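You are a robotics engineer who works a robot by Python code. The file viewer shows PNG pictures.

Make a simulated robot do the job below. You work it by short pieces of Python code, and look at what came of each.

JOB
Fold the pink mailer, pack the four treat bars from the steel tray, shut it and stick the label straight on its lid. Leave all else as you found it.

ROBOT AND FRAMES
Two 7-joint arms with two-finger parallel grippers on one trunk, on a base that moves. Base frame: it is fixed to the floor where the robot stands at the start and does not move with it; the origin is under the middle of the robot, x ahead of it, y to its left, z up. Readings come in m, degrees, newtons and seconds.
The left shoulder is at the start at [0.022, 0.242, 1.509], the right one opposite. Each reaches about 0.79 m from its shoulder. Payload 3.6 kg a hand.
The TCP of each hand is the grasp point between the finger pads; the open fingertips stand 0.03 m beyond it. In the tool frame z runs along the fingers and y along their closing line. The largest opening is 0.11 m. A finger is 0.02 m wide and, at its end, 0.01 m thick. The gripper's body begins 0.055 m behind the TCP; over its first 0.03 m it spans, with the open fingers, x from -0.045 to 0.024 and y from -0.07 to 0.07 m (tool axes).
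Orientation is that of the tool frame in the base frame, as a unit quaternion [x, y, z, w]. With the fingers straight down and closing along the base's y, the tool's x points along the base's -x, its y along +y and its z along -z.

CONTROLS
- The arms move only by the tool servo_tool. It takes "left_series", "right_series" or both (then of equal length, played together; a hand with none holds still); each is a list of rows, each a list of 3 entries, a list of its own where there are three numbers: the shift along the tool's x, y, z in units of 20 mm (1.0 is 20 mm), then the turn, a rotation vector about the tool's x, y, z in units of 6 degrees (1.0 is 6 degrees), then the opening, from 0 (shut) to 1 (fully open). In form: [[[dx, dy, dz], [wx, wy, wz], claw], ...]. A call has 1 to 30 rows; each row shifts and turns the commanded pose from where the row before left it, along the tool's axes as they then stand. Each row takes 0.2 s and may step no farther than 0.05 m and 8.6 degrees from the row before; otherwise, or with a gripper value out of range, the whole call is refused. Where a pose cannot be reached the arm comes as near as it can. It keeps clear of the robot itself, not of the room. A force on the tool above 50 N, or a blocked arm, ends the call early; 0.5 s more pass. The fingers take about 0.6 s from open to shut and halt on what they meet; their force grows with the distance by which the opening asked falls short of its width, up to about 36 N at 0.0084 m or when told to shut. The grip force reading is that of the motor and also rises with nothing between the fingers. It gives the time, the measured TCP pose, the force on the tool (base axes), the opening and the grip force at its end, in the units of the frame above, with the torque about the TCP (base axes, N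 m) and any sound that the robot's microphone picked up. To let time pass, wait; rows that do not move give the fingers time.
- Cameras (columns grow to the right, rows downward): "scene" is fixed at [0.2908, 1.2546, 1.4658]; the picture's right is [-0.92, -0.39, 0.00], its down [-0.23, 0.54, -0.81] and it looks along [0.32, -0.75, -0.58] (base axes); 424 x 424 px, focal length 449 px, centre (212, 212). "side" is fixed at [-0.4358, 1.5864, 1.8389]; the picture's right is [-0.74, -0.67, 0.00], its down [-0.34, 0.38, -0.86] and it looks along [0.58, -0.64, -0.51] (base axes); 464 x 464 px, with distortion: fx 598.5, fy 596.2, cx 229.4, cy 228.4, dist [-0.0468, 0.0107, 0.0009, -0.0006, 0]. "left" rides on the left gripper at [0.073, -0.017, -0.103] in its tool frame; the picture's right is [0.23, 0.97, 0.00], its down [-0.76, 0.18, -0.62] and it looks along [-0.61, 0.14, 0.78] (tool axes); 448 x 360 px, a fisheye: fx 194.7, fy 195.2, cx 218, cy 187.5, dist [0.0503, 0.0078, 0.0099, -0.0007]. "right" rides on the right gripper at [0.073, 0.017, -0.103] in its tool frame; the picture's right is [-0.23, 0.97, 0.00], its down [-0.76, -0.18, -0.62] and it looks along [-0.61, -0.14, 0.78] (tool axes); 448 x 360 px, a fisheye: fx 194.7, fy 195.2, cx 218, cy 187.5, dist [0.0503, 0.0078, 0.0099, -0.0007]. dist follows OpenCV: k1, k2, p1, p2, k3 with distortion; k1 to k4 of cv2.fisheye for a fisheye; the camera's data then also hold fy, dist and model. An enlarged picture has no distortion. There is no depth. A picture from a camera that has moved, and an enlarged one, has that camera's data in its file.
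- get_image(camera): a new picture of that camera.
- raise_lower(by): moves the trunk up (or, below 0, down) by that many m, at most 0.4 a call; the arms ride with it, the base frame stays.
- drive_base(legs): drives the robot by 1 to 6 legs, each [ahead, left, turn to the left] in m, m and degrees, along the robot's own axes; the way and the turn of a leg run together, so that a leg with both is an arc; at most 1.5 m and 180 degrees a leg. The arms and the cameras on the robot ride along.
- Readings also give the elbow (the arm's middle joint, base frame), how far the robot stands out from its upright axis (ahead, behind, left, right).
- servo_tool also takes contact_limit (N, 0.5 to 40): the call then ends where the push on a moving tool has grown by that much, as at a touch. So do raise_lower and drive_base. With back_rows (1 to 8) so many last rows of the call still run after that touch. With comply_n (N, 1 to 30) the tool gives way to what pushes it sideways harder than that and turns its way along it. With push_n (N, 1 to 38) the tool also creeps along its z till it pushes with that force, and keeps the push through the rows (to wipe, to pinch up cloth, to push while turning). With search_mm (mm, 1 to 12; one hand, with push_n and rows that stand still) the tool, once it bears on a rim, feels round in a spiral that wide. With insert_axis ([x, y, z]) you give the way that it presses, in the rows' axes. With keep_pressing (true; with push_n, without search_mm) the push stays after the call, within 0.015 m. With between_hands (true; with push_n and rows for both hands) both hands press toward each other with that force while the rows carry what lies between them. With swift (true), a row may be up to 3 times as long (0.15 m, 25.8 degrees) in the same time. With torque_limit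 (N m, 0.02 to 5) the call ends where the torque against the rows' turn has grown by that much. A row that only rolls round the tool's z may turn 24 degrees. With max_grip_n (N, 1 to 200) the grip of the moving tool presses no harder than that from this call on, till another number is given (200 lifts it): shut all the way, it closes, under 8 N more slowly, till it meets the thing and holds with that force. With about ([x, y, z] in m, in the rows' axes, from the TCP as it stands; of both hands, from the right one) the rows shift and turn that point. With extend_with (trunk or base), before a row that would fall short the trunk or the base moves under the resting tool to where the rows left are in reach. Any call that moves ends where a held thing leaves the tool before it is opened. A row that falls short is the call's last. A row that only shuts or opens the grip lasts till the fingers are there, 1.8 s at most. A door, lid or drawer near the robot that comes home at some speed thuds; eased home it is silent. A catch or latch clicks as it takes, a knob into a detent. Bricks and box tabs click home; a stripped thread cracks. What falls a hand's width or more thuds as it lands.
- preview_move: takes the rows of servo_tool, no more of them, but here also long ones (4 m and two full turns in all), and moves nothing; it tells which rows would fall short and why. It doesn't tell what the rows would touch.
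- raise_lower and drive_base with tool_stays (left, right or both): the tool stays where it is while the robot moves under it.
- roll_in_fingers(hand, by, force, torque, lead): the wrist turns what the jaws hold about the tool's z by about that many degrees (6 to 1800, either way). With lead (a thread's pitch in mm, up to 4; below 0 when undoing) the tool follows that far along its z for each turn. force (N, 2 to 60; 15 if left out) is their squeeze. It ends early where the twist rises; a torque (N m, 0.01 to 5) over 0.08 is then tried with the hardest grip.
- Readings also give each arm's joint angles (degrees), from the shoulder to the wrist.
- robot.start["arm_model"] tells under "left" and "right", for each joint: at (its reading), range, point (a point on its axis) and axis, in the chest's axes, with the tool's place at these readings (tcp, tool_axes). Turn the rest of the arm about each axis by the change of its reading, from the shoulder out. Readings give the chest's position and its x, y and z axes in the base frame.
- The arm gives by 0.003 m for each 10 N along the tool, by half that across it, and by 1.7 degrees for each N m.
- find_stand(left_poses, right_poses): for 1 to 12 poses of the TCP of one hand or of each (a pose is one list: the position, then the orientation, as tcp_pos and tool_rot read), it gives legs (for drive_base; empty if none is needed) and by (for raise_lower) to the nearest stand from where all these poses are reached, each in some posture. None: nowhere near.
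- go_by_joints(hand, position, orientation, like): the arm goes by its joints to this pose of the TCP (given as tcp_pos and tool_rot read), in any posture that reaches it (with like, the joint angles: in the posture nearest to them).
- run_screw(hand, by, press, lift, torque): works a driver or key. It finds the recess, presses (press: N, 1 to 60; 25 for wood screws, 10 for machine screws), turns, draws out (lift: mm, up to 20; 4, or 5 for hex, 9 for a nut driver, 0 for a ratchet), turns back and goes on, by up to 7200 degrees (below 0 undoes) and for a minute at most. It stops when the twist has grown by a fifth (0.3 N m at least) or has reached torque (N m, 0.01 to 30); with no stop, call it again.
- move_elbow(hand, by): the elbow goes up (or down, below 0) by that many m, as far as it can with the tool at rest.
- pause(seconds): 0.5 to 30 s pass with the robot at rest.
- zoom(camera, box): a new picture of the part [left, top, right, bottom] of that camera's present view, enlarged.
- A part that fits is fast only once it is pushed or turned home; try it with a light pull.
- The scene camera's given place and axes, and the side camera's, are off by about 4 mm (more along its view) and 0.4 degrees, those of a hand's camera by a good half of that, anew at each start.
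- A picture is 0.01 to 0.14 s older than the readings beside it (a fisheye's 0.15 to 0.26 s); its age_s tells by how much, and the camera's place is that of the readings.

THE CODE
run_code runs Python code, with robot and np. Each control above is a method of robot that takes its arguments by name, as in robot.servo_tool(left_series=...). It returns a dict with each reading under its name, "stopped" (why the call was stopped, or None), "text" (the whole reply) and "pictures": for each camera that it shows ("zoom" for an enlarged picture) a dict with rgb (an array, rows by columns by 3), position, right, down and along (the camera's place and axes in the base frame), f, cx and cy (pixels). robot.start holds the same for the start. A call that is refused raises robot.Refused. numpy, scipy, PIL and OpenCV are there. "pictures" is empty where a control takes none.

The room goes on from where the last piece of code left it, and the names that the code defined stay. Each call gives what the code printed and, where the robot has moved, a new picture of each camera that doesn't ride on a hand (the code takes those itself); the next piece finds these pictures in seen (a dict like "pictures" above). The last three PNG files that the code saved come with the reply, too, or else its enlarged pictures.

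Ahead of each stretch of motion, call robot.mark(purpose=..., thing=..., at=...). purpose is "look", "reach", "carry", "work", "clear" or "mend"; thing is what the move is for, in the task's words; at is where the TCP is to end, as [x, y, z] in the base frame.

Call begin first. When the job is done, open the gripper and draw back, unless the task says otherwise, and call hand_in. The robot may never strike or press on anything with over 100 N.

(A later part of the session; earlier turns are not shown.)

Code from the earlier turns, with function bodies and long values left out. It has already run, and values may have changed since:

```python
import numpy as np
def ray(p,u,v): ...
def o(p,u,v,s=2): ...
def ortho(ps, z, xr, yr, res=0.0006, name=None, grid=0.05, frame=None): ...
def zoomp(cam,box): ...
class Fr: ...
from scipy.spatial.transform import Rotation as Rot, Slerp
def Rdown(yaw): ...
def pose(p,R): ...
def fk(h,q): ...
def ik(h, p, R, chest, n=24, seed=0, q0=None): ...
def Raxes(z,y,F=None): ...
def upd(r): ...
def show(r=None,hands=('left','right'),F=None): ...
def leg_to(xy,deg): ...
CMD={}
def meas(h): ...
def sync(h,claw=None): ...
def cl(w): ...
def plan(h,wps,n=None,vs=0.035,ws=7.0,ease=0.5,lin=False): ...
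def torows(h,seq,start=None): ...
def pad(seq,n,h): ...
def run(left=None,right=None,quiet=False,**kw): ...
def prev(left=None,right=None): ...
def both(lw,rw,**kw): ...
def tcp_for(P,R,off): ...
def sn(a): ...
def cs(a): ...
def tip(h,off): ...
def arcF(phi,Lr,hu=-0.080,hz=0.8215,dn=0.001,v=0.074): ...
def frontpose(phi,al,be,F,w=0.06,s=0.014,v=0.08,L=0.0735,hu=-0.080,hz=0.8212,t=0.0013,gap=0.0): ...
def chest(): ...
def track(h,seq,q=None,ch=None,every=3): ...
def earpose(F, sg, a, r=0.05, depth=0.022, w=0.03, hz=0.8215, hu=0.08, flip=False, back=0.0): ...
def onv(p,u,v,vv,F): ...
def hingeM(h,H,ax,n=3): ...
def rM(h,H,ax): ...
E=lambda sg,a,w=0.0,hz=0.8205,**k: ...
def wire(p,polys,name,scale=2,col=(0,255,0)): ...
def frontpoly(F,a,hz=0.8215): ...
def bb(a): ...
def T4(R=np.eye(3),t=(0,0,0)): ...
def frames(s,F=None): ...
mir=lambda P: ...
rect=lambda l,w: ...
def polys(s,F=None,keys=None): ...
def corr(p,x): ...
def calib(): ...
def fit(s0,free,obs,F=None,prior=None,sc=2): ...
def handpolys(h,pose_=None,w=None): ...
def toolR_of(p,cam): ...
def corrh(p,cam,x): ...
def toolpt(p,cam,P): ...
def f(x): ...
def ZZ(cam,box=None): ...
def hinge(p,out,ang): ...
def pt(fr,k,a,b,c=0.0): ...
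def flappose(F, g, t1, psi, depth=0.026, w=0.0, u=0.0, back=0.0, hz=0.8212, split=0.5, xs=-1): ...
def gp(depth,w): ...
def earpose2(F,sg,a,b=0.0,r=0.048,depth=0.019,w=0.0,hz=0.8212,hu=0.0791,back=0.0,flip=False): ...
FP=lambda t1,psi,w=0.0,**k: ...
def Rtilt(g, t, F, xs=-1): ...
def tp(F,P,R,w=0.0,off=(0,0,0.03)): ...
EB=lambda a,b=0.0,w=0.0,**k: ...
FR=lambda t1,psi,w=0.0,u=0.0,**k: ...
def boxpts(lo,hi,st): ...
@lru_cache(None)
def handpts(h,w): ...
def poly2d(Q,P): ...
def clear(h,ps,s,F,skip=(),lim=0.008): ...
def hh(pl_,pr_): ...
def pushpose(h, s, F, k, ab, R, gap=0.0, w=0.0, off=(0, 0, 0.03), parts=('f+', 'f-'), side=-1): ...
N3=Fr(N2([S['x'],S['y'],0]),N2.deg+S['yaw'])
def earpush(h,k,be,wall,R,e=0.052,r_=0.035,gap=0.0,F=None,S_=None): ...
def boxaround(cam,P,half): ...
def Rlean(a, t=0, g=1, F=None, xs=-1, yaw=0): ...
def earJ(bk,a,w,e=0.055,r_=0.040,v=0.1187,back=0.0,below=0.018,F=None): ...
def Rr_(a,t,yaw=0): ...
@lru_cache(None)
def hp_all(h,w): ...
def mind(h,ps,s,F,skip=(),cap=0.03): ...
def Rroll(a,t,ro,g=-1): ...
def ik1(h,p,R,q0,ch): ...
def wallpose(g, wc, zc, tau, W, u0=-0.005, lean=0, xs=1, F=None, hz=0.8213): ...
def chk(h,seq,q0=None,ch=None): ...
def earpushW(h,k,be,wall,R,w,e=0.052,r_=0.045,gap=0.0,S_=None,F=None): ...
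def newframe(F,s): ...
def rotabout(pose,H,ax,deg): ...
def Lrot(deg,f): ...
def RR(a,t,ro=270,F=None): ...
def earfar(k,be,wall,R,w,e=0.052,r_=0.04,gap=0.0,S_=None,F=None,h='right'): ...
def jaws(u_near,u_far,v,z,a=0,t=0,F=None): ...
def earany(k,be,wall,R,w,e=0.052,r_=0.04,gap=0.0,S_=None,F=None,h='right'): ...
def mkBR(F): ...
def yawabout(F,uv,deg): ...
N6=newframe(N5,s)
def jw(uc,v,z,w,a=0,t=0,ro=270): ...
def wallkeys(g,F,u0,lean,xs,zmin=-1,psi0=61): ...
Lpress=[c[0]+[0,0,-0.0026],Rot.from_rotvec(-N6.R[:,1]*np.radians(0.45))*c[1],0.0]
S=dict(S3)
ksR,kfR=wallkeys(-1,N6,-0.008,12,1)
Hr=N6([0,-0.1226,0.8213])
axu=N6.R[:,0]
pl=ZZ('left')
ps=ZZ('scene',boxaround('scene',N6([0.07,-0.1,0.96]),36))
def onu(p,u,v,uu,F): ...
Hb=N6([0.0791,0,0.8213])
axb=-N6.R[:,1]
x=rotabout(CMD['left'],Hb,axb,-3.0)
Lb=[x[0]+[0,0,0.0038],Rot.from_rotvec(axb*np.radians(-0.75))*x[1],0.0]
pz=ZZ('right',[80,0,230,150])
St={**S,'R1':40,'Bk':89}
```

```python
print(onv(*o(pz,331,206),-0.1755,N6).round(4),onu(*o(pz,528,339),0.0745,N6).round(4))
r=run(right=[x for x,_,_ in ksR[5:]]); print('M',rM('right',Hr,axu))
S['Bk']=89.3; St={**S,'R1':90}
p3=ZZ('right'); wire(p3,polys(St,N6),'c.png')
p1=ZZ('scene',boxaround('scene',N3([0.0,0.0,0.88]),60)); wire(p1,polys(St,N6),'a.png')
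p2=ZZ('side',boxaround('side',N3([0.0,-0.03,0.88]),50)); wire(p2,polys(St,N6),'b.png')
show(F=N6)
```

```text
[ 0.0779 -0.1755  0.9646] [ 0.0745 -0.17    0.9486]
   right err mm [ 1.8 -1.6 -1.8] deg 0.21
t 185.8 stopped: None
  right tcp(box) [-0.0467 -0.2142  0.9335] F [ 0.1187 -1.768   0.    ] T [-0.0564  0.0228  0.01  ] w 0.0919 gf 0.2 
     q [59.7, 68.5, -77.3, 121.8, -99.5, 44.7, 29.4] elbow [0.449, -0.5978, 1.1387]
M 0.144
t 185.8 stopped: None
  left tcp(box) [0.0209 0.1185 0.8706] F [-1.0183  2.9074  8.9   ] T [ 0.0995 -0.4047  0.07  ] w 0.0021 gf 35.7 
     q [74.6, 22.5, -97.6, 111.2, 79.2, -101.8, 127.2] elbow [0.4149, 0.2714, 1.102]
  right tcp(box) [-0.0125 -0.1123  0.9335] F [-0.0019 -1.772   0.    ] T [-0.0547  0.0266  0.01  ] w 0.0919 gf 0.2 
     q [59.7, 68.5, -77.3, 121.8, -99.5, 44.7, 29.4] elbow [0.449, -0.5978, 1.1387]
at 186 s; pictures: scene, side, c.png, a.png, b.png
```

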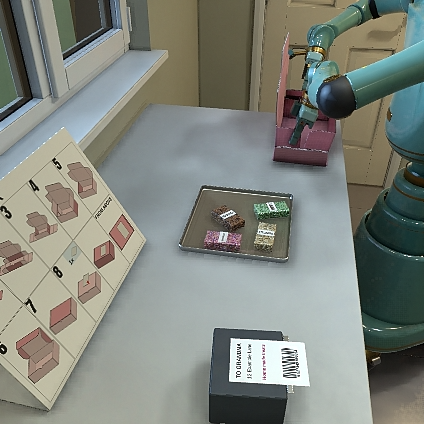

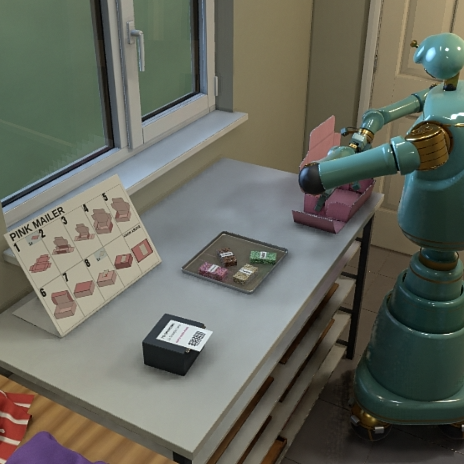

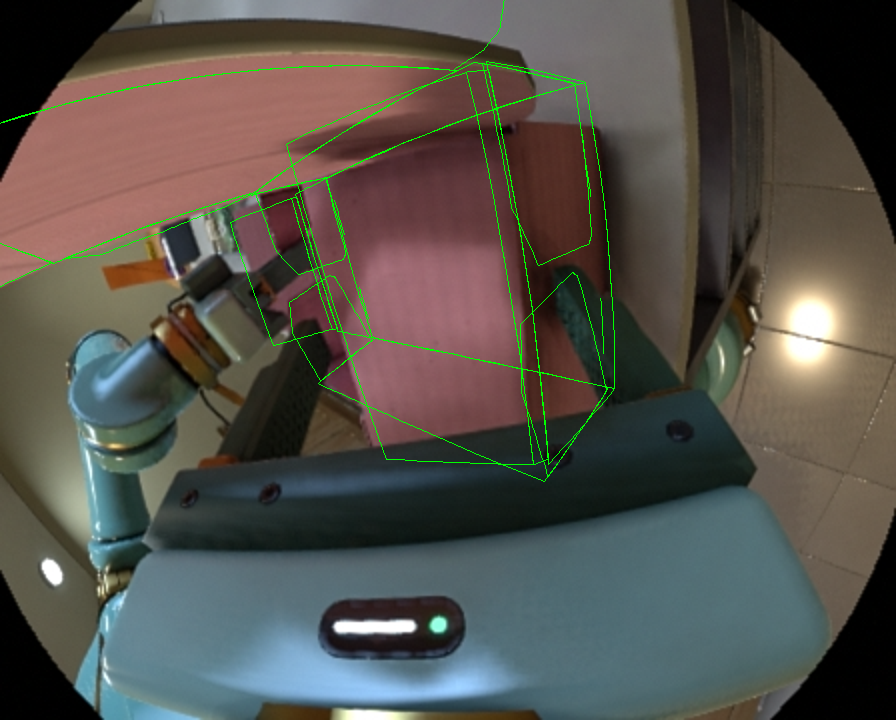

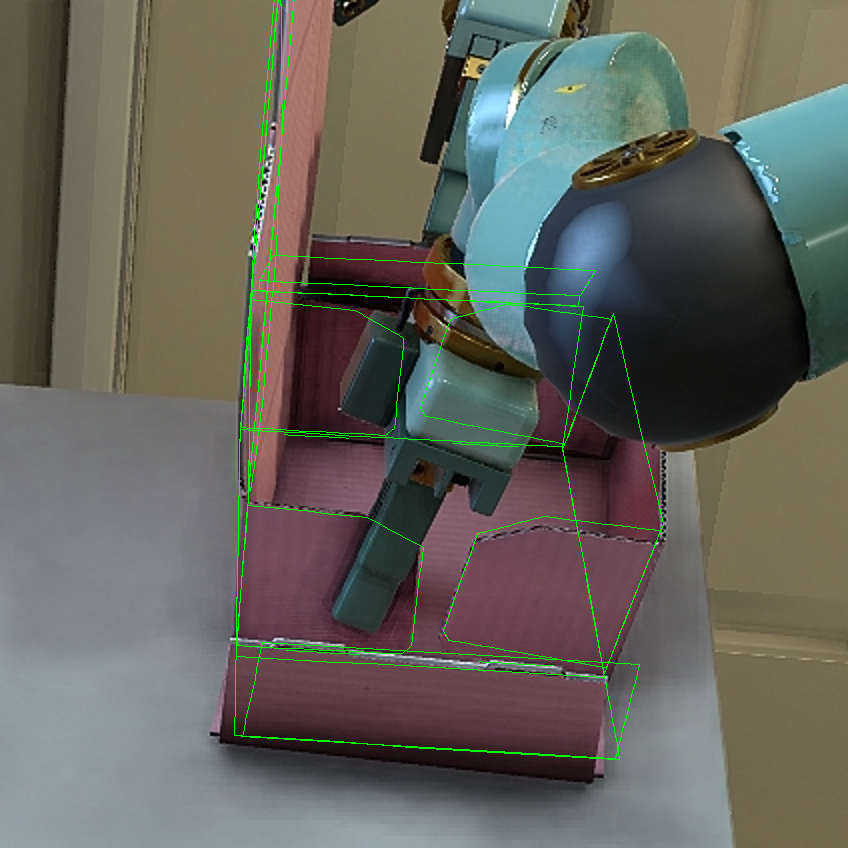

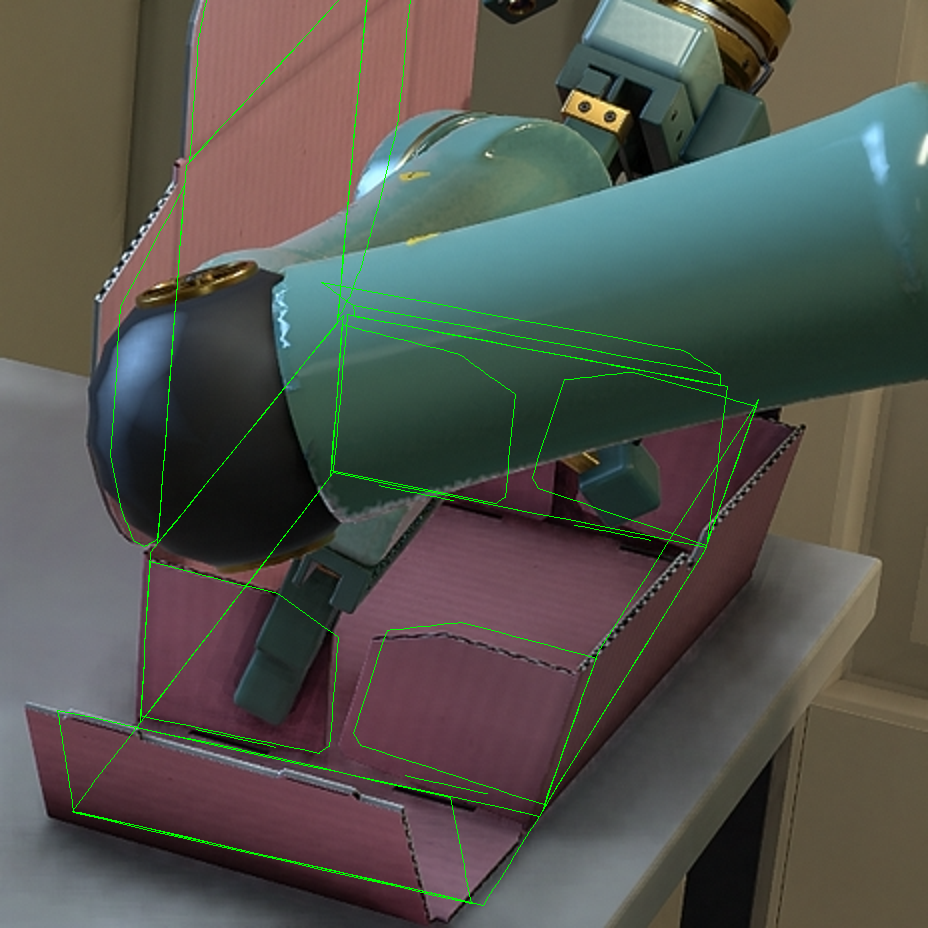

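```python
obs=[(p1,'F',(0.073,-0.120),(661,543)),(p1,'L1',(0.073,0.08),(603,775)),(p1,'L1',(0.073,-0.08),(211,733)),(p1,'L3',(0.072,0.074),(607,678)),(p1,'L3',(0.072,-0.074),(231,639)),(p1,'Bk',(0.071,0.120),(248,504)),(p1,'eFL',(0.076,0.054),(473,540)),(p1,'base',(-0.08,-0.12),(609,459)),(p1,'base',(0.079,-0.12),(289,436)),
(p2,'F',(0.073,0.120),(803,427)),(p2,'F',(0.073,-0.120),(581,670)),(p2,'L3',(0.072,0.074),(403,807)),(p2,'L3',(0.072,-0.074),(27,705)),(p2,'base',(-0.058,0.118),(476,807)),(p2,'base',(-0.026,0.118),(394,790)),(p2,'base',(0.058,0.118),(190,733)),(p2,'base',(0.026,0.118),(268,750)),(p2,'base',(-0.026,-0.118),(620,550)),(p2,'lid',(0.156,0.112),(180,162)),(p2,'dL',(0.0655,-0.126),(97,300)),
(p3,'R1',(0.073,0.08),(517,124)),(p3,'R1',(0.0,0.08),(598,128)),(p3,'R3',(0.072,0.074),(325,166))]
s=fit({**S,'R1':80,'yaw':-6},['x','y','yaw','Bk','F','eFL','R1','R3'],obs,F=N6,prior={'Bk':3,'yaw':30})
N7=newframe(N6,s); S={**s,'x':0,'y':0,'yaw':0}
wire(p3,polys(S,N7),'c.png'); wire(p2,polys(S,N7),'b.png'); wire(p1,polys(S,N7),'a.png')
show(F=N7); print(N7.deg,N7.c)
pm,Rm=meas('right'); print(clear('right',[pm,Rm,cl(0.092)],S,N7,lim=0.025)); print('outer tip',N7.inv(pm+Rm.apply([0,0.046,0.03])),'inner',N7.inv(pm+Rm.apply([0,-0.046,0.03])))
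```

```text
{'x': -0.0102, 'y': 0.0073, 'yaw': -5.6, 'Bk': 88.7, 'F': 78.8, 'eFL': 83.1, 'R1': 84.8, 'R3': 46.4}
res mm [1.4 1.4 1.3 0.4 0.3 2.2 0.  3.  1.4 0.6 0.7 0.6 1.4 1.5 0.7 0.9 1.4 1.1 0.3 0.7 0.2 2.8 4.6]
t 185.8 stopped: None
  left tcp(box) [0.0202 0.1137 0.8706] F [-1.2963  2.7946  8.9   ] T [ 0.1383 -0.3931  0.07  ] w 0.0021 gf 35.7 
     q [74.6, 22.5, -97.6, 111.2, 79.2, -101.8, 127.2] elbow [0.4149, 0.2714, 1.102]
  right tcp(box) [ 0.0093 -0.1193  0.9335] F [ 0.1704 -1.7638  0.    ] T [-0.057   0.0211  0.01  ] w 0.0919 gf 0.2 
     q [59.7, 68.5, -77.3, 121.8, -99.5, 44.7, 29.4] elbow [0.449, -0.5978, 1.1387]
10.86985820496689 [ 0.5534 -0.1026  0.    ]
[('f+', 'eBR', 14.0), ('f+', 'R1', 2.1), ('f+', 'R2', 9.6), ('f+', 'R3', 16.3), ('f-', 'R3', 18.7), ('cam', 'dR', 12.2)]
outer tip [ 0.0169 -0.1318  0.8806] inner [ 0.0105 -0.0654  0.9439]
at 186 s; pictures: c.png, b.png, a.png
```

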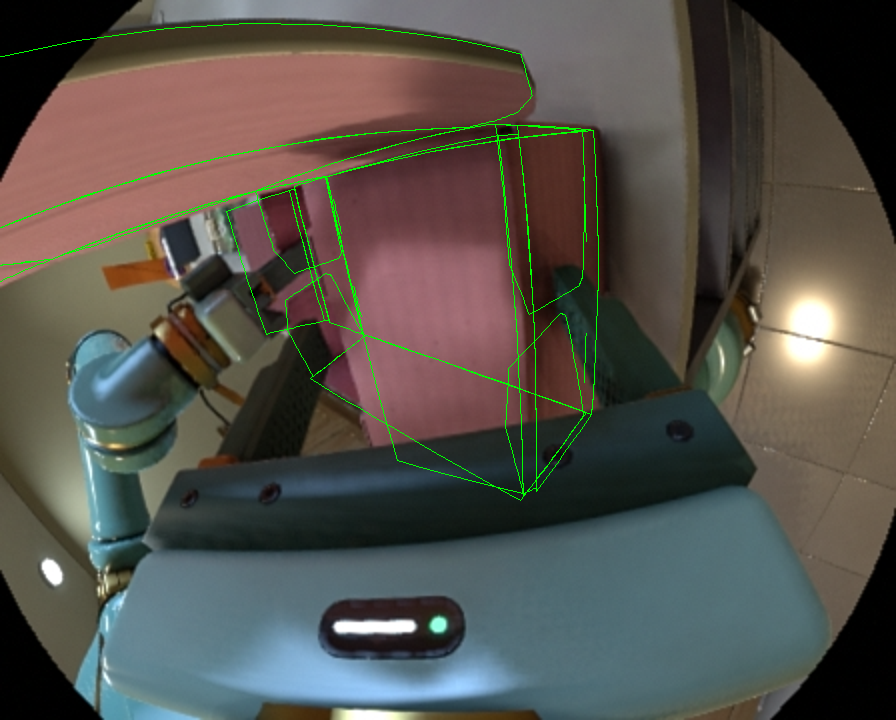

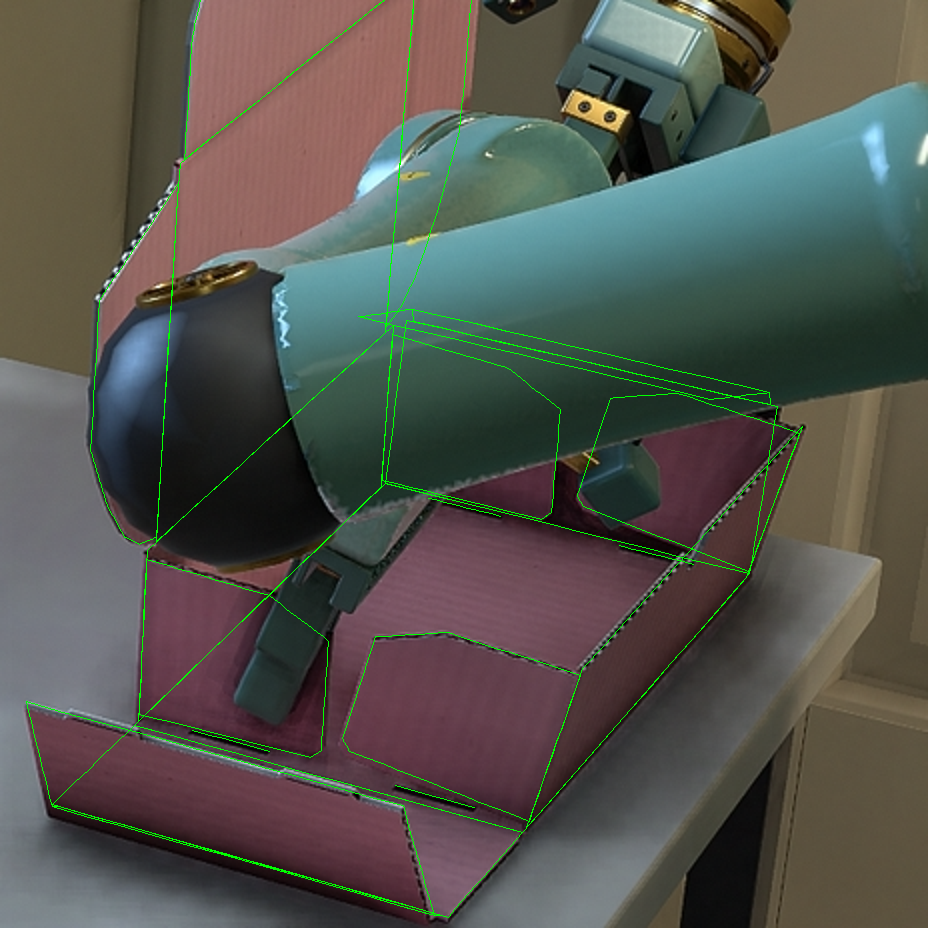

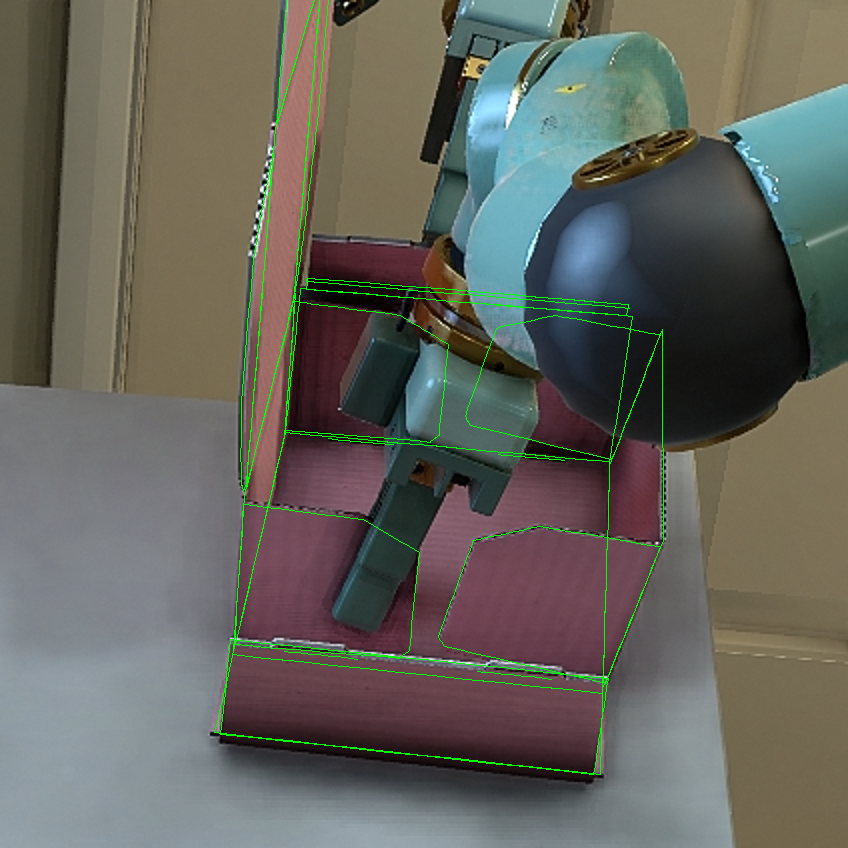

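```python
S['R3']=31; S['R2']=30
def flapkeys(g,F,xs,u0f,leanf,keys):
    out=[]
    for i,(t1,psi,rho,r1) in enumerate(keys):
        Wt=np.array([0.1226+0.0722*cs(t1),0.0722*sn(t1)]); H2=Wt+0.0074*np.array([cs(t1+psi/2),sn(t1+psi/2)]); a=t1+psi
        I=H2+rho*np.array([cs(a),sn(a)])+0.0012*np.array([sn(a),-cs(a)]); C=np.array([0.1226,0])+r1*np.array([cs(t1),sn(t1)])+0.0012*np.array([sn(t1),-cs(t1)])
        tau=np.degrees(np.arctan2(I[1]-C[1],C[0]-I[0]))
        if psi>=148: tau=max(0,(164-psi)*0.3); C[1]=I[1]-(C[0]-I[0])*np.tan(np.radians(tau))
        f=(i+1)/len(keys)
        out.append((wallpose(g,C[0],C[1],tau,np.linalg.norm(I-C),u0f(f),leanf(f),xs,F),t1,psi))
    return out
keys=[(84.5,63,.056,.059),(85.5,76,.055,.057),(86.5,88,.054,.053),(87.5,100,.052,.048),(88.5,112,.051,.042),(89.5,124,.050,.037),(90,136,.050,.032),(90,148,.051,.027),(90,158,.052,.023),(90,166,.053,.020)]
kfR=flapkeys(-1,N7,1,lambda f:0.016-0.006*f,lambda f:min(19,14+12*f),keys)
ck=chk('right',[x for x,_,_ in kfR])
for (x,t1,psi),c in zip(kfR,ck):
    st={**S,'R1':t1,'R2':psi/2,'R3':psi/2}
    print(t1,psi,N7.inv(x[0]).round(3),'W %.3f'%(x[2]*.11),'tau %.0f'%np.degrees(np.arcsin((x[1].as_matrix()[:,1]@N7.R)[2])),[c_ for c_ in clear('right',x,st,N7,skip=('R2',),lim=0.012) if c_[0] not in('f+','f-')],c)
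rows=torows('right',[x for x,_,_ in kfR]); print([round(np.linalg.norm(r_[1])*6,1) for r_ in rows])
prev(right=[x for x,_,_ in kfR])
```

```text
84.5 63 [ 0.008 -0.125  0.926] W 0.071 tau -46 [] ([55, 72, -77, 125, -107, 35, 42], 0.0, 19)
85.5 76 [ 0.006 -0.117  0.921] W 0.069 tau -36 [('cam', 'dR', 10.5)] ([57, 68, -77, 129, -129, 49, 56], 0.0, 15)
86.5 88 [ 0.005 -0.111  0.915] W 0.066 tau -28 [('cam', 'dR', 7.1)] ([60, 64, -79, 131, -142, 60, 60], 0.0, 13)
87.5 100 [ 0.004 -0.108  0.907] W 0.062 tau -22 [('cam', 'dR', 10.7)] ([61, 60, -82, 131, -151, 69, 62], 0.0, 13)
88.5 112 [ 0.003 -0.106  0.899] W 0.057 tau -18 [('cam', 'dR', 11.8)] ([63, 58, -84, 131, -156, 75, 62], 0.0, 8)
89.5 124 [ 0.003 -0.106  0.892] W 0.051 tau -14 [] ([64, 55, -87, 130, -160, 81, 62], 0.0, 4)
90 136 [ 0.002 -0.107  0.885] W 0.044 tau -10 [] ([65, 53, -89, 130, -162, 85, 61], 0.0, 2)
90 148 [ 0.001 -0.108  0.88 ] W 0.036 tau -5 [] ([73, 49, -99, 129, -164, 88, 64], 0.0, 0)
90 158 [ 0.001 -0.11   0.875] W 0.029 tau -2 [] ([78, 47, -105, 128, -164, 89, 67], 0.0, 0)
90 166 [ 0.    -0.113  0.872] W 0.023 tau 0 [] ([81, 46, -108, 128, -164, 89, 69], 0.0, 0)
[np.float64(8.4), np.float64(10.2), np.float64(7.6), np.float64(5.8), np.float64(4.4), np.float64(4.3), np.float64(3.5), np.float64(5.4), np.float64(3.0), np.float64(1.8)]
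preview right 10 every row is in reach
at 186 s; pictures: scene, side
```

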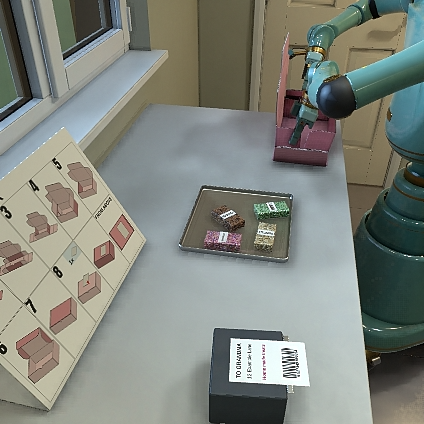

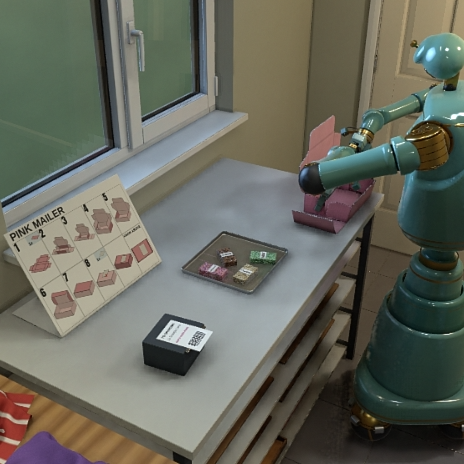

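```python
c=CMD['left']; Lr=[c[0],Rot.from_rotvec(N7.R[:,0]*np.radians(0.9))*c[1],0.0]
seq=plan('right',[x for x,_,_ in kfR[:6]],vs=0.02,ws=5.5,ease=0,lin=True); print(len(seq))
robot.mark(purpose='work',thing='right inner flap of the pink mailer',at=[float(x) for x in kfR[-1][0][0]])
r=run(left=plan('left',[Lr],n=2),right=seq)
St={**S,'R1':89.5,'R2':62,'R3':62}
p3=ZZ('right'); wire(p3,polys(St,N7),'c.png')
p1=ZZ('scene',boxaround('scene',N3([0.0,0.0,0.88]),60)); wire(p1,polys(St,N7),'a.png')
p2=ZZ('side',boxaround('side',N3([0.0,-0.03,0.88]),50)); wire(p2,polys(St,N7),'b.png')
show(F=N7)
```

```text
8
   left err mm [3.6 2.3 4. ] deg 1.72
   right err mm [ 3.7  6.7 16. ] deg 1.87
t 187.8 stopped: None
  left tcp(box) [-0.0294  0.0232  0.8704] F [4.7525 4.7816 8.2   ] T [-0.0946 -0.5629  0.23  ] w 0.0021 gf 36.0 
     q [74.4, 22.6, -97.8, 110.8, 78.6, -101.8, 127.3] elbow [0.416, 0.2741, 1.1006]
  right tcp(box) [-0.0493 -0.1941  0.9079] F [ 0.6105  8.2648 40.4   ] T [ 0.1963 -0.0847 -0.19  ] w 0.069 gf 35.7 
     q [66.1, 55.1, -86.8, 131.8, -159.7, 80.4, 63.3] elbow [0.4966, -0.5437, 1.1159]
t 187.8 stopped: None
  left tcp(box) [0.0197 0.1185 0.8704] F [4.6103 4.9188 8.2   ] T [-0.078  -0.5654  0.23  ] w 0.0021 gf 36.0 
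     q [74.4, 22.6, -97.8, 110.8, 78.6, -101.8, 127.3] elbow [0.416, 0.2741, 1.1006]
  right tcp(box) [ 0.0062 -0.0992  0.9079] F [ 0.3679  8.2792 40.4   ] T [ 0.1987 -0.0789 -0.19  ] w 0.069 gf 35.7 
     q [66.1, 55.1, -86.8, 131.8, -159.7, 80.4, 63.3] elbow [0.4966, -0.5437, 1.1159]
at 188 s; pictures: scene, side, c.png, a.png, b.png
```

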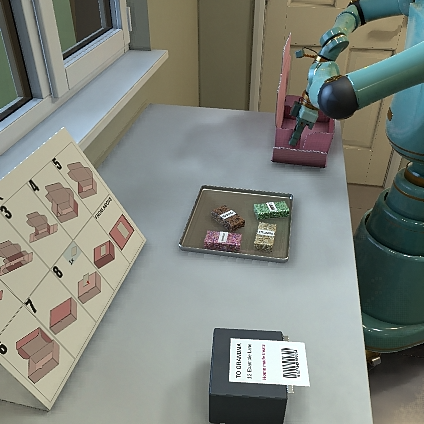

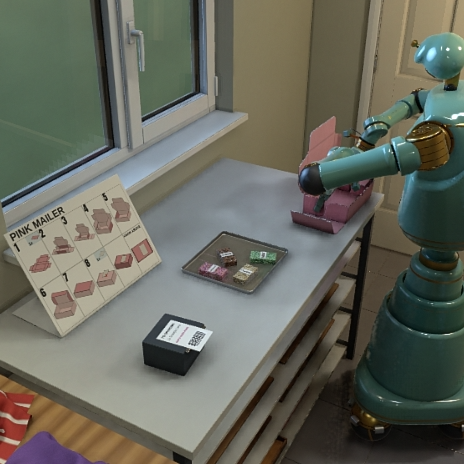

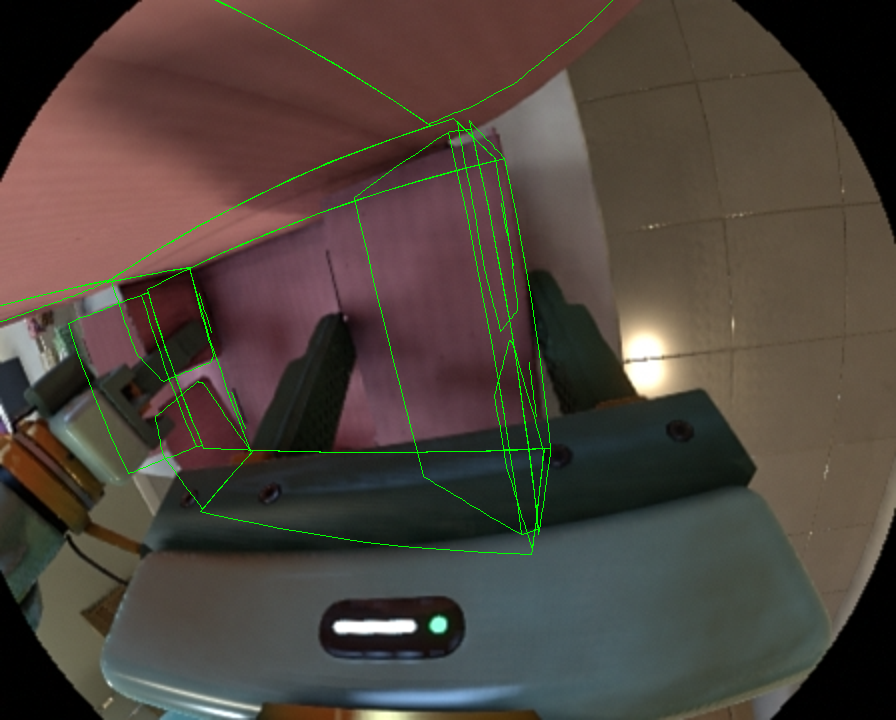

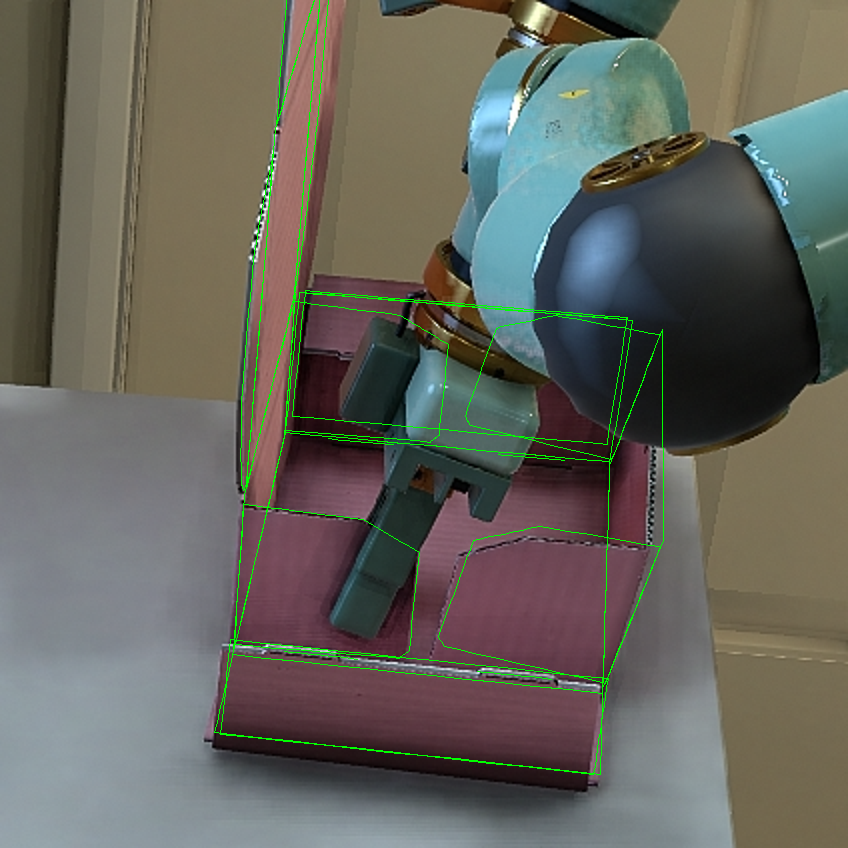

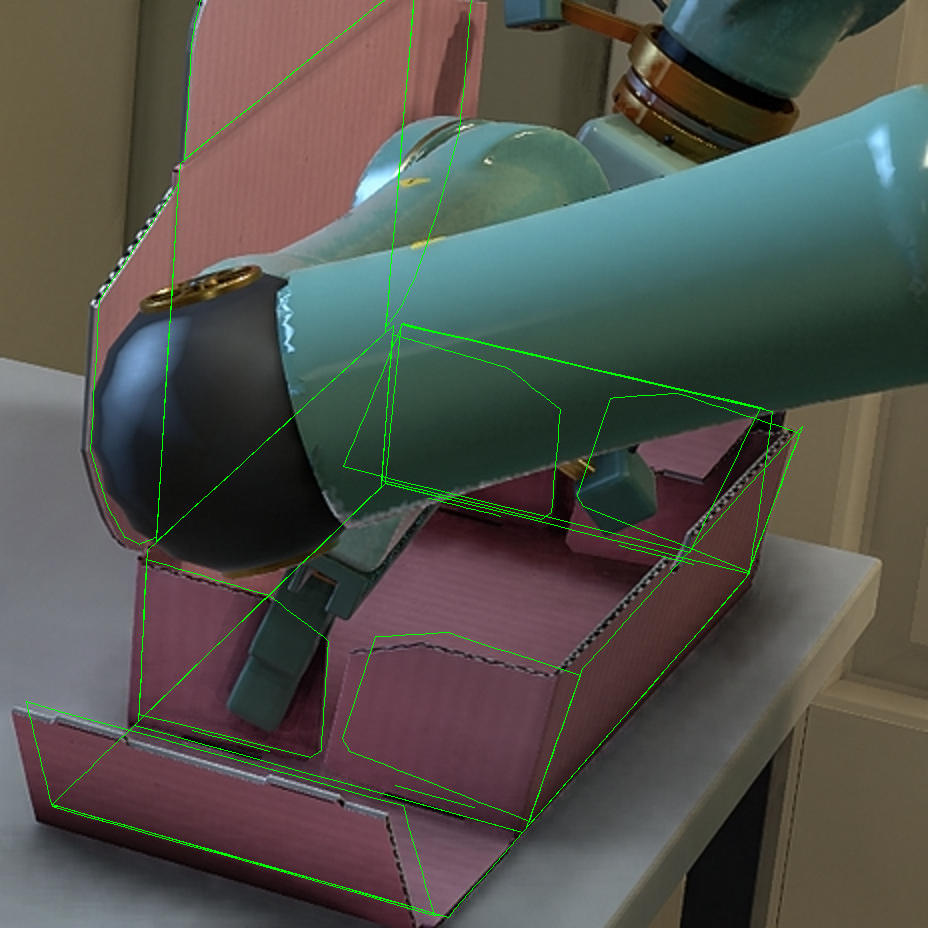

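```python
pa=ZZ('side',boxaround('side',N7([-0.05,-0.09,0.865]),22)); wire(pa,[],'a.png')
pb=ZZ('scene',boxaround('scene',N7([0.0,-0.1,0.86]),36)); wire(pb,[],'b.png')
pc=ZZ('right',[190,30,290,130]); wire(pc,[],'c.png')
```

```text
at 188 s; pictures: a.png, b.png, c.png
```

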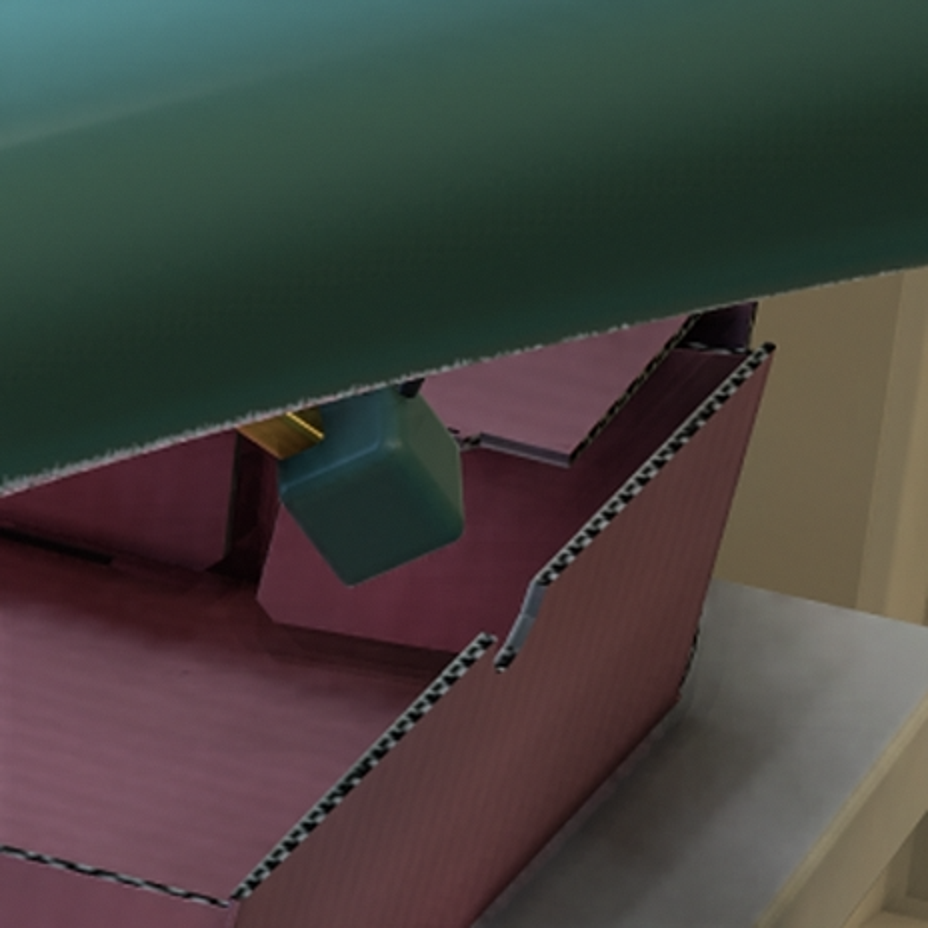

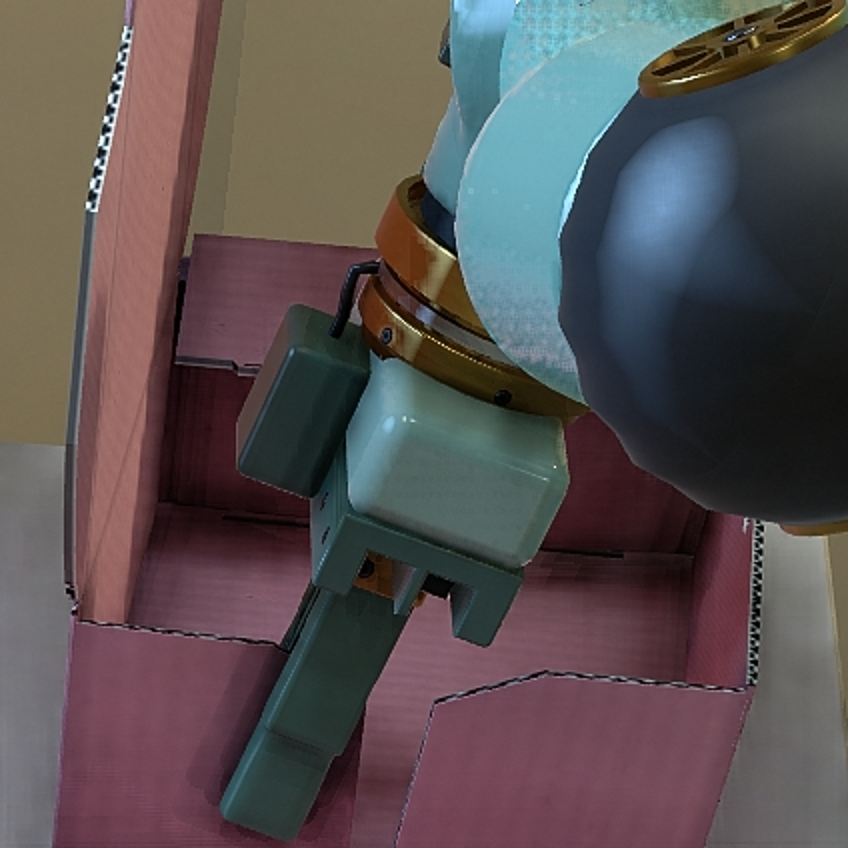

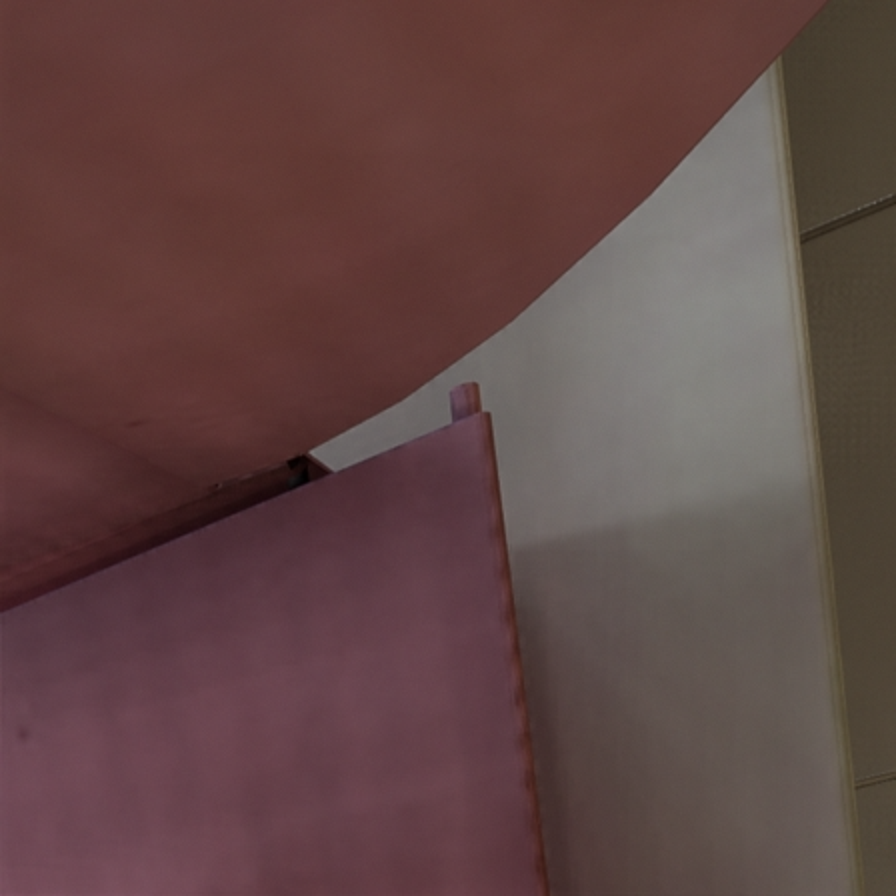

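```python
obs=[(p1,'F',(0.073,-0.120),(648,548)),(p1,'L1',(0.073,0.08),(597,784)),(p1,'L1',(0.073,-0.08),(205,740)),(p1,'Bk',(0.071,0.120),(244,507)),
(p2,'F',(0.073,-0.120),(559,675)),(p2,'base',(-0.058,0.118),(463,813)),(p2,'base',(-0.026,0.118),(384,795)),(p2,'base',(0.058,0.118),(182,738)),(p2,'base',(0.026,0.118),(258,755)),(p2,'lid',(0.156,0.112),(175,170)),
(pa,'F',(0.073,0.120),(770,346)),(pa,'F',(0.073,-0.120),(232,902)),(pa,'R3',(0.072,-0.074),(571,459)),(pa,'eFR',(0.076,-0.007),(259,600)),(pa,'eFR',(0.072,-0.003),(273,622)),(pa,'base',(0.026,-0.118),(110,562)),(pa,'eBR',(0.072,0.003),(208,570)),(pa,'eBR',(0.076,0.007),(228,558)),
(pb,'R3',(0.0,0.077),(195,236)),(pb,'R3',(0.072,0.074),(178,360)),(pb,'R1',(0.073,0.08),(185,260)),(pb,'base',(0.058,-0.118),(222,517)),(pb,'base',(-0.058,-0.118),(622,554)),(pb,'F',(0.073,-0.120),(752,688)),
(pc,'R1',(0.073,0.08),(465,385)),(pc,'R3',(0.0,0.077),(482,413)),(pc,'Bk',(0.071,-0.120),(300,458)),(p3,'R3',(0.072,0.074),(324,222))]
s=fit({**S,'R1':82,'R2':5,'R3':110,'F':84,'eFR':110},['x','y','yaw','Bk','F','eFR','eBR','R1','R2','R3'],obs,F=N7,prior={'Bk':3,'yaw':30,'R2':100,'R3':100})
N8=newframe(N7,s); Sj={**s,'x':0,'y':0,'yaw':0}
wire(p3,polys(Sj,N8),'c.png'); wire(pa,polys(Sj,N8),'b.png'); wire(pc,polys(Sj,N8),'a.png')
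show(F=N8); print(N8.deg,N8.c)
pm,Rm=meas('right'); print('outer tip',N8.inv(pm+Rm.apply([0,0.0345,0.03])),'inner',N8.inv(pm+Rm.apply([0,-0.0345,0.03])))
```

```text
{'x': -0.0015, 'y': 0.0072, 'yaw': -1.2, 'Bk': 89.5, 'F': 82.6, 'eFR': 114.7, 'eBR': 92.0, 'R1': 79.8, 'R2': -5.6, 'R3': 114.3}
res mm [0.7 1.8 1.  0.9 0.9 2.2 0.5 0.5 2.  1.5 0.8 1.6 0.8 0.5 0.1 0.7 0.3 0.3 1.1 0.1 0.2 2.1 1.6 0.5 0.3 1.7 2.2 9.9]
t 187.8 stopped: None
  left tcp(box) [0.0187 0.1117 0.8704] F [4.5037 5.0167 8.2   ] T [-0.0659 -0.567   0.23  ] w 0.0021 gf 36.0 
     q [74.4, 22.6, -97.8, 110.8, 78.6, -101.8, 127.3] elbow [0.416, 0.2741, 1.1006]
  right tcp(box) [ 0.0099 -0.1063  0.9079] F [ 0.1901  8.2852 40.4   ] T [ 0.2003 -0.0746 -0.19  ] w 0.069 gf 35.7 
     q [66.1, 55.1, -86.8, 131.8, -159.7, 80.4, 63.3] elbow [0.4966, -0.5437, 1.1159]
9.640065700211572 [ 0.5506 -0.0958  0.    ]
outer tip [ 0.0211 -0.1322  0.8719] inner [ 0.0195 -0.0655  0.8895]
at 188 s; pictures: c.png, b.png, a.png
```

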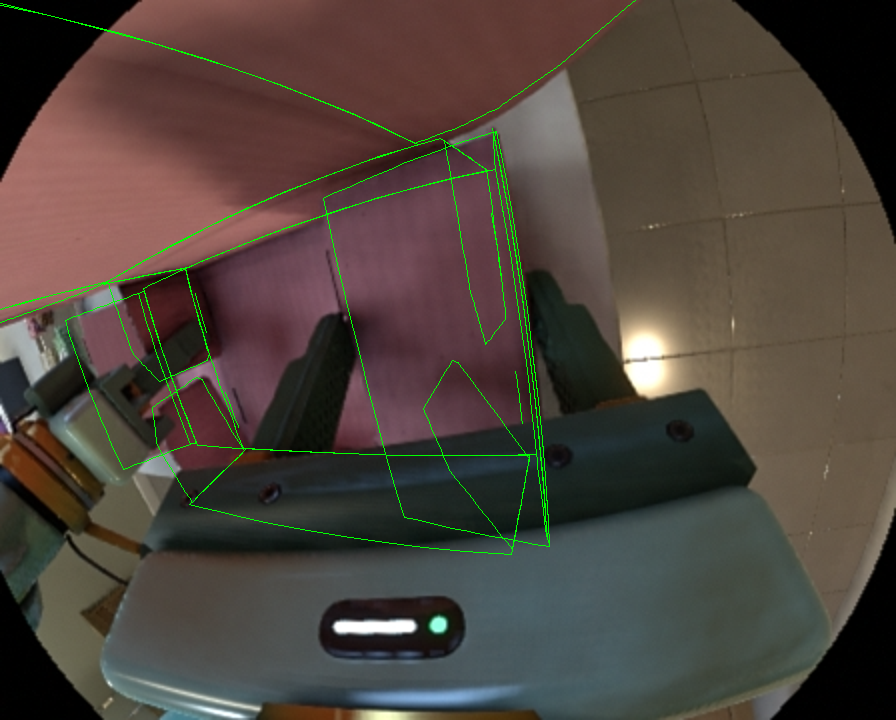

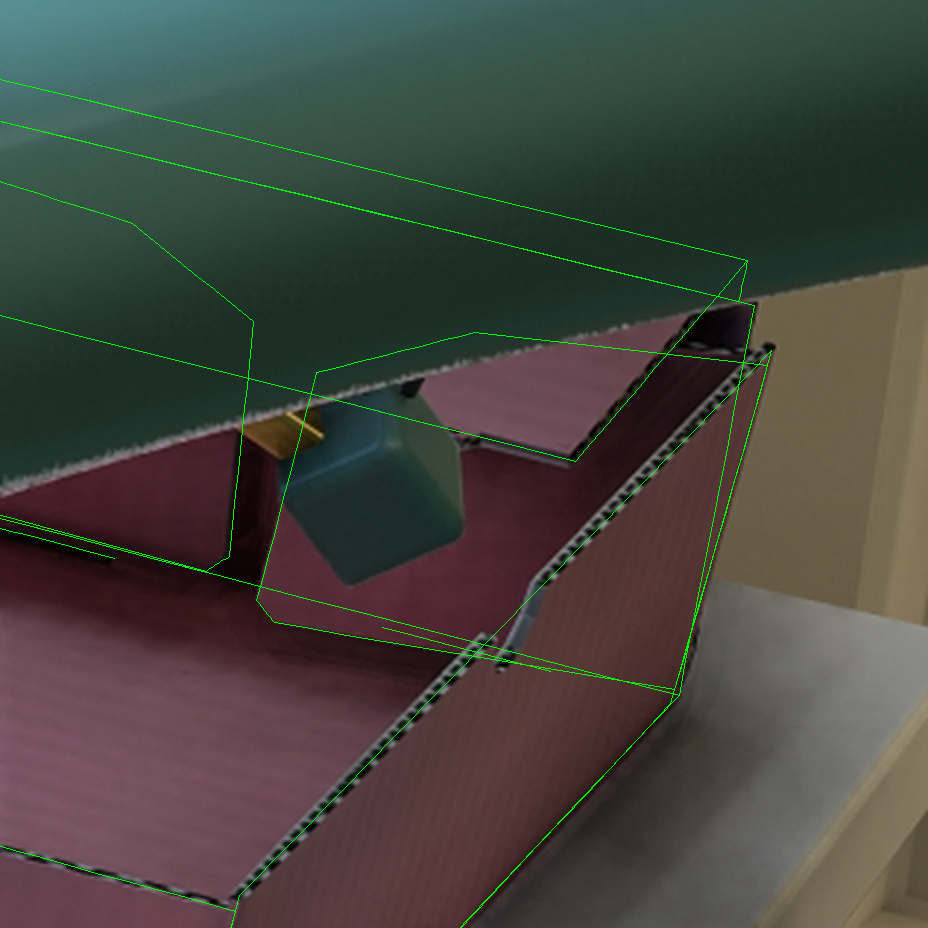

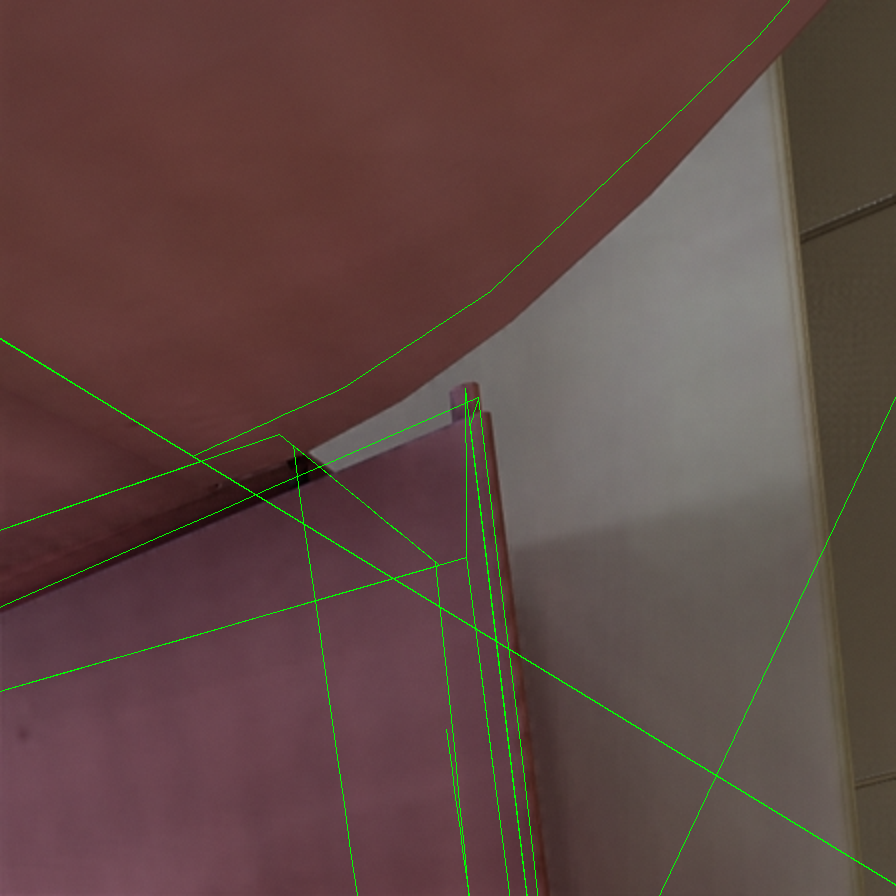

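```python
pm,Rm=meas('right'); c=CMD['right']
Rrel=[c[0]+0.8*(pm-c[0]),c[1],cl(0.069)]
S={**Sj,'R2':0,'R3':62,'eFR':100,'F':80,'L2':0,'L3':60}
w1=wallpose(-1,0.1345,0.053,17,0.092,0.016,19,1,N8); w2=wallpose(-1,0.137,0.058,32,0.102,0.008,18,1,N8); w3=wallpose(-1,0.134,0.061,44,0.10,0.001,17,1,N8)
robot.mark(purpose='mend',thing='right inner flap of the pink mailer',at=[float(x) for x in w3[0]])
Lpin=[Lpress[0]+0.0025*N8.R[:,1]+[0,0,-0.0006],Rot.from_rotvec(N8.R[:,0]*np.radians(0.3))*Lpress[1],0.0]
sv=list(CMD['right']); s1=plan('right',[Rrel],n=2,ease=0); CMD['right']=Rrel; s2=plan('right',[w1,w2,w3],vs=0.02,ws=6); CMD['right']=sv
for x in s2: print(N8.inv(x[0]).round(3),round(x[2]*.11,3),clear('right',x,{**S,'R1':79,'Bk':92},N8,lim=0.007,skip=('R1','R2')))
r=run(left=plan('left',[Lpin],n=3),right=s1+[Rrel]+s2+[s2[-1]])
St={**S,'R1':81,'Bk':91.7}
p3=ZZ('right'); wire(p3,polys(St,N8),'c.png')
p1=ZZ('scene',boxaround('scene',N3([0.0,0.0,0.88]),60)); wire(p1,polys(St,N8),'a.png')
p2=ZZ('side',boxaround('side',N3([0.0,-0.03,0.88]),50)); wire(p2,polys(St,N8),'b.png')
show(F=N8)
```

```text
[ 0.007 -0.1    0.913] 0.086 [('f+', 'R3', 2.2), ('cam', 'dR', 1.3)]
[ 0.004 -0.099  0.92 ] 0.094 [('f+', 'R3', 3.6), ('cam', 'dR', 2.4)]
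[ 0.002 -0.103  0.925] 0.098 [('f+', 'R3', 6.4), ('cam', 'dR', 5.9)]
[-0.001 -0.108  0.93 ] 0.101 []
[-0.004 -0.112  0.934] 0.101 []
[-0.006 -0.116  0.936] 0.101 []
[-0.008 -0.118  0.938] 0.1 []
   left err mm [ 3.  -2.3 10.1] deg 0.71
   right err mm [ 2.2 -1.1 -0.7] deg 0.48
t 190.2 stopped: None
  left tcp(box) [-0.032   0.0209  0.8688] F [ 0.7923  1.2579 18.6   ] T [-0.2407  0.2995 -0.05  ] w 0.0021 gf 35.8 
     q [73.7, 23.0, -98.6, 112.7, 75.1, -101.9, 128.7] elbow [0.4116, 0.2728, 1.0977]
  right tcp(box) [-0.0654 -0.2059  0.937 ] F [ 0.2587 -4.3604 -1.6   ] T [-0.2137  0.0066  0.01  ] w 0.1009 gf 1.6 
     q [52.9, 71.7, -75.0, 132.1, -126.0, 38.3, 60.3] elbow [0.4262, -0.61, 1.137]
t 190.2 stopped: None
  left tcp(box) [0.0163 0.1093 0.8688] F [ 0.7274  1.2965 18.6   ] T [-0.2556  0.2868 -0.05  ] w 0.0021 gf 35.8 
     q [73.7, 23.0, -98.6, 112.7, 75.1, -101.9, 128.7] elbow [0.4116, 0.2728, 1.0977]
  right tcp(box) [-0.0055 -0.119   0.937 ] F [ 0.4797 -4.3416 -1.6   ] T [-0.2137 -0.0043  0.01  ] w 0.1009 gf 1.6 
     q [52.9, 71.7, -75.0, 132.1, -126.0, 38.3, 60.3] elbow [0.4262, -0.61, 1.137]
at 190 s; pictures: scene, side, c.png, a.png, b.png
```

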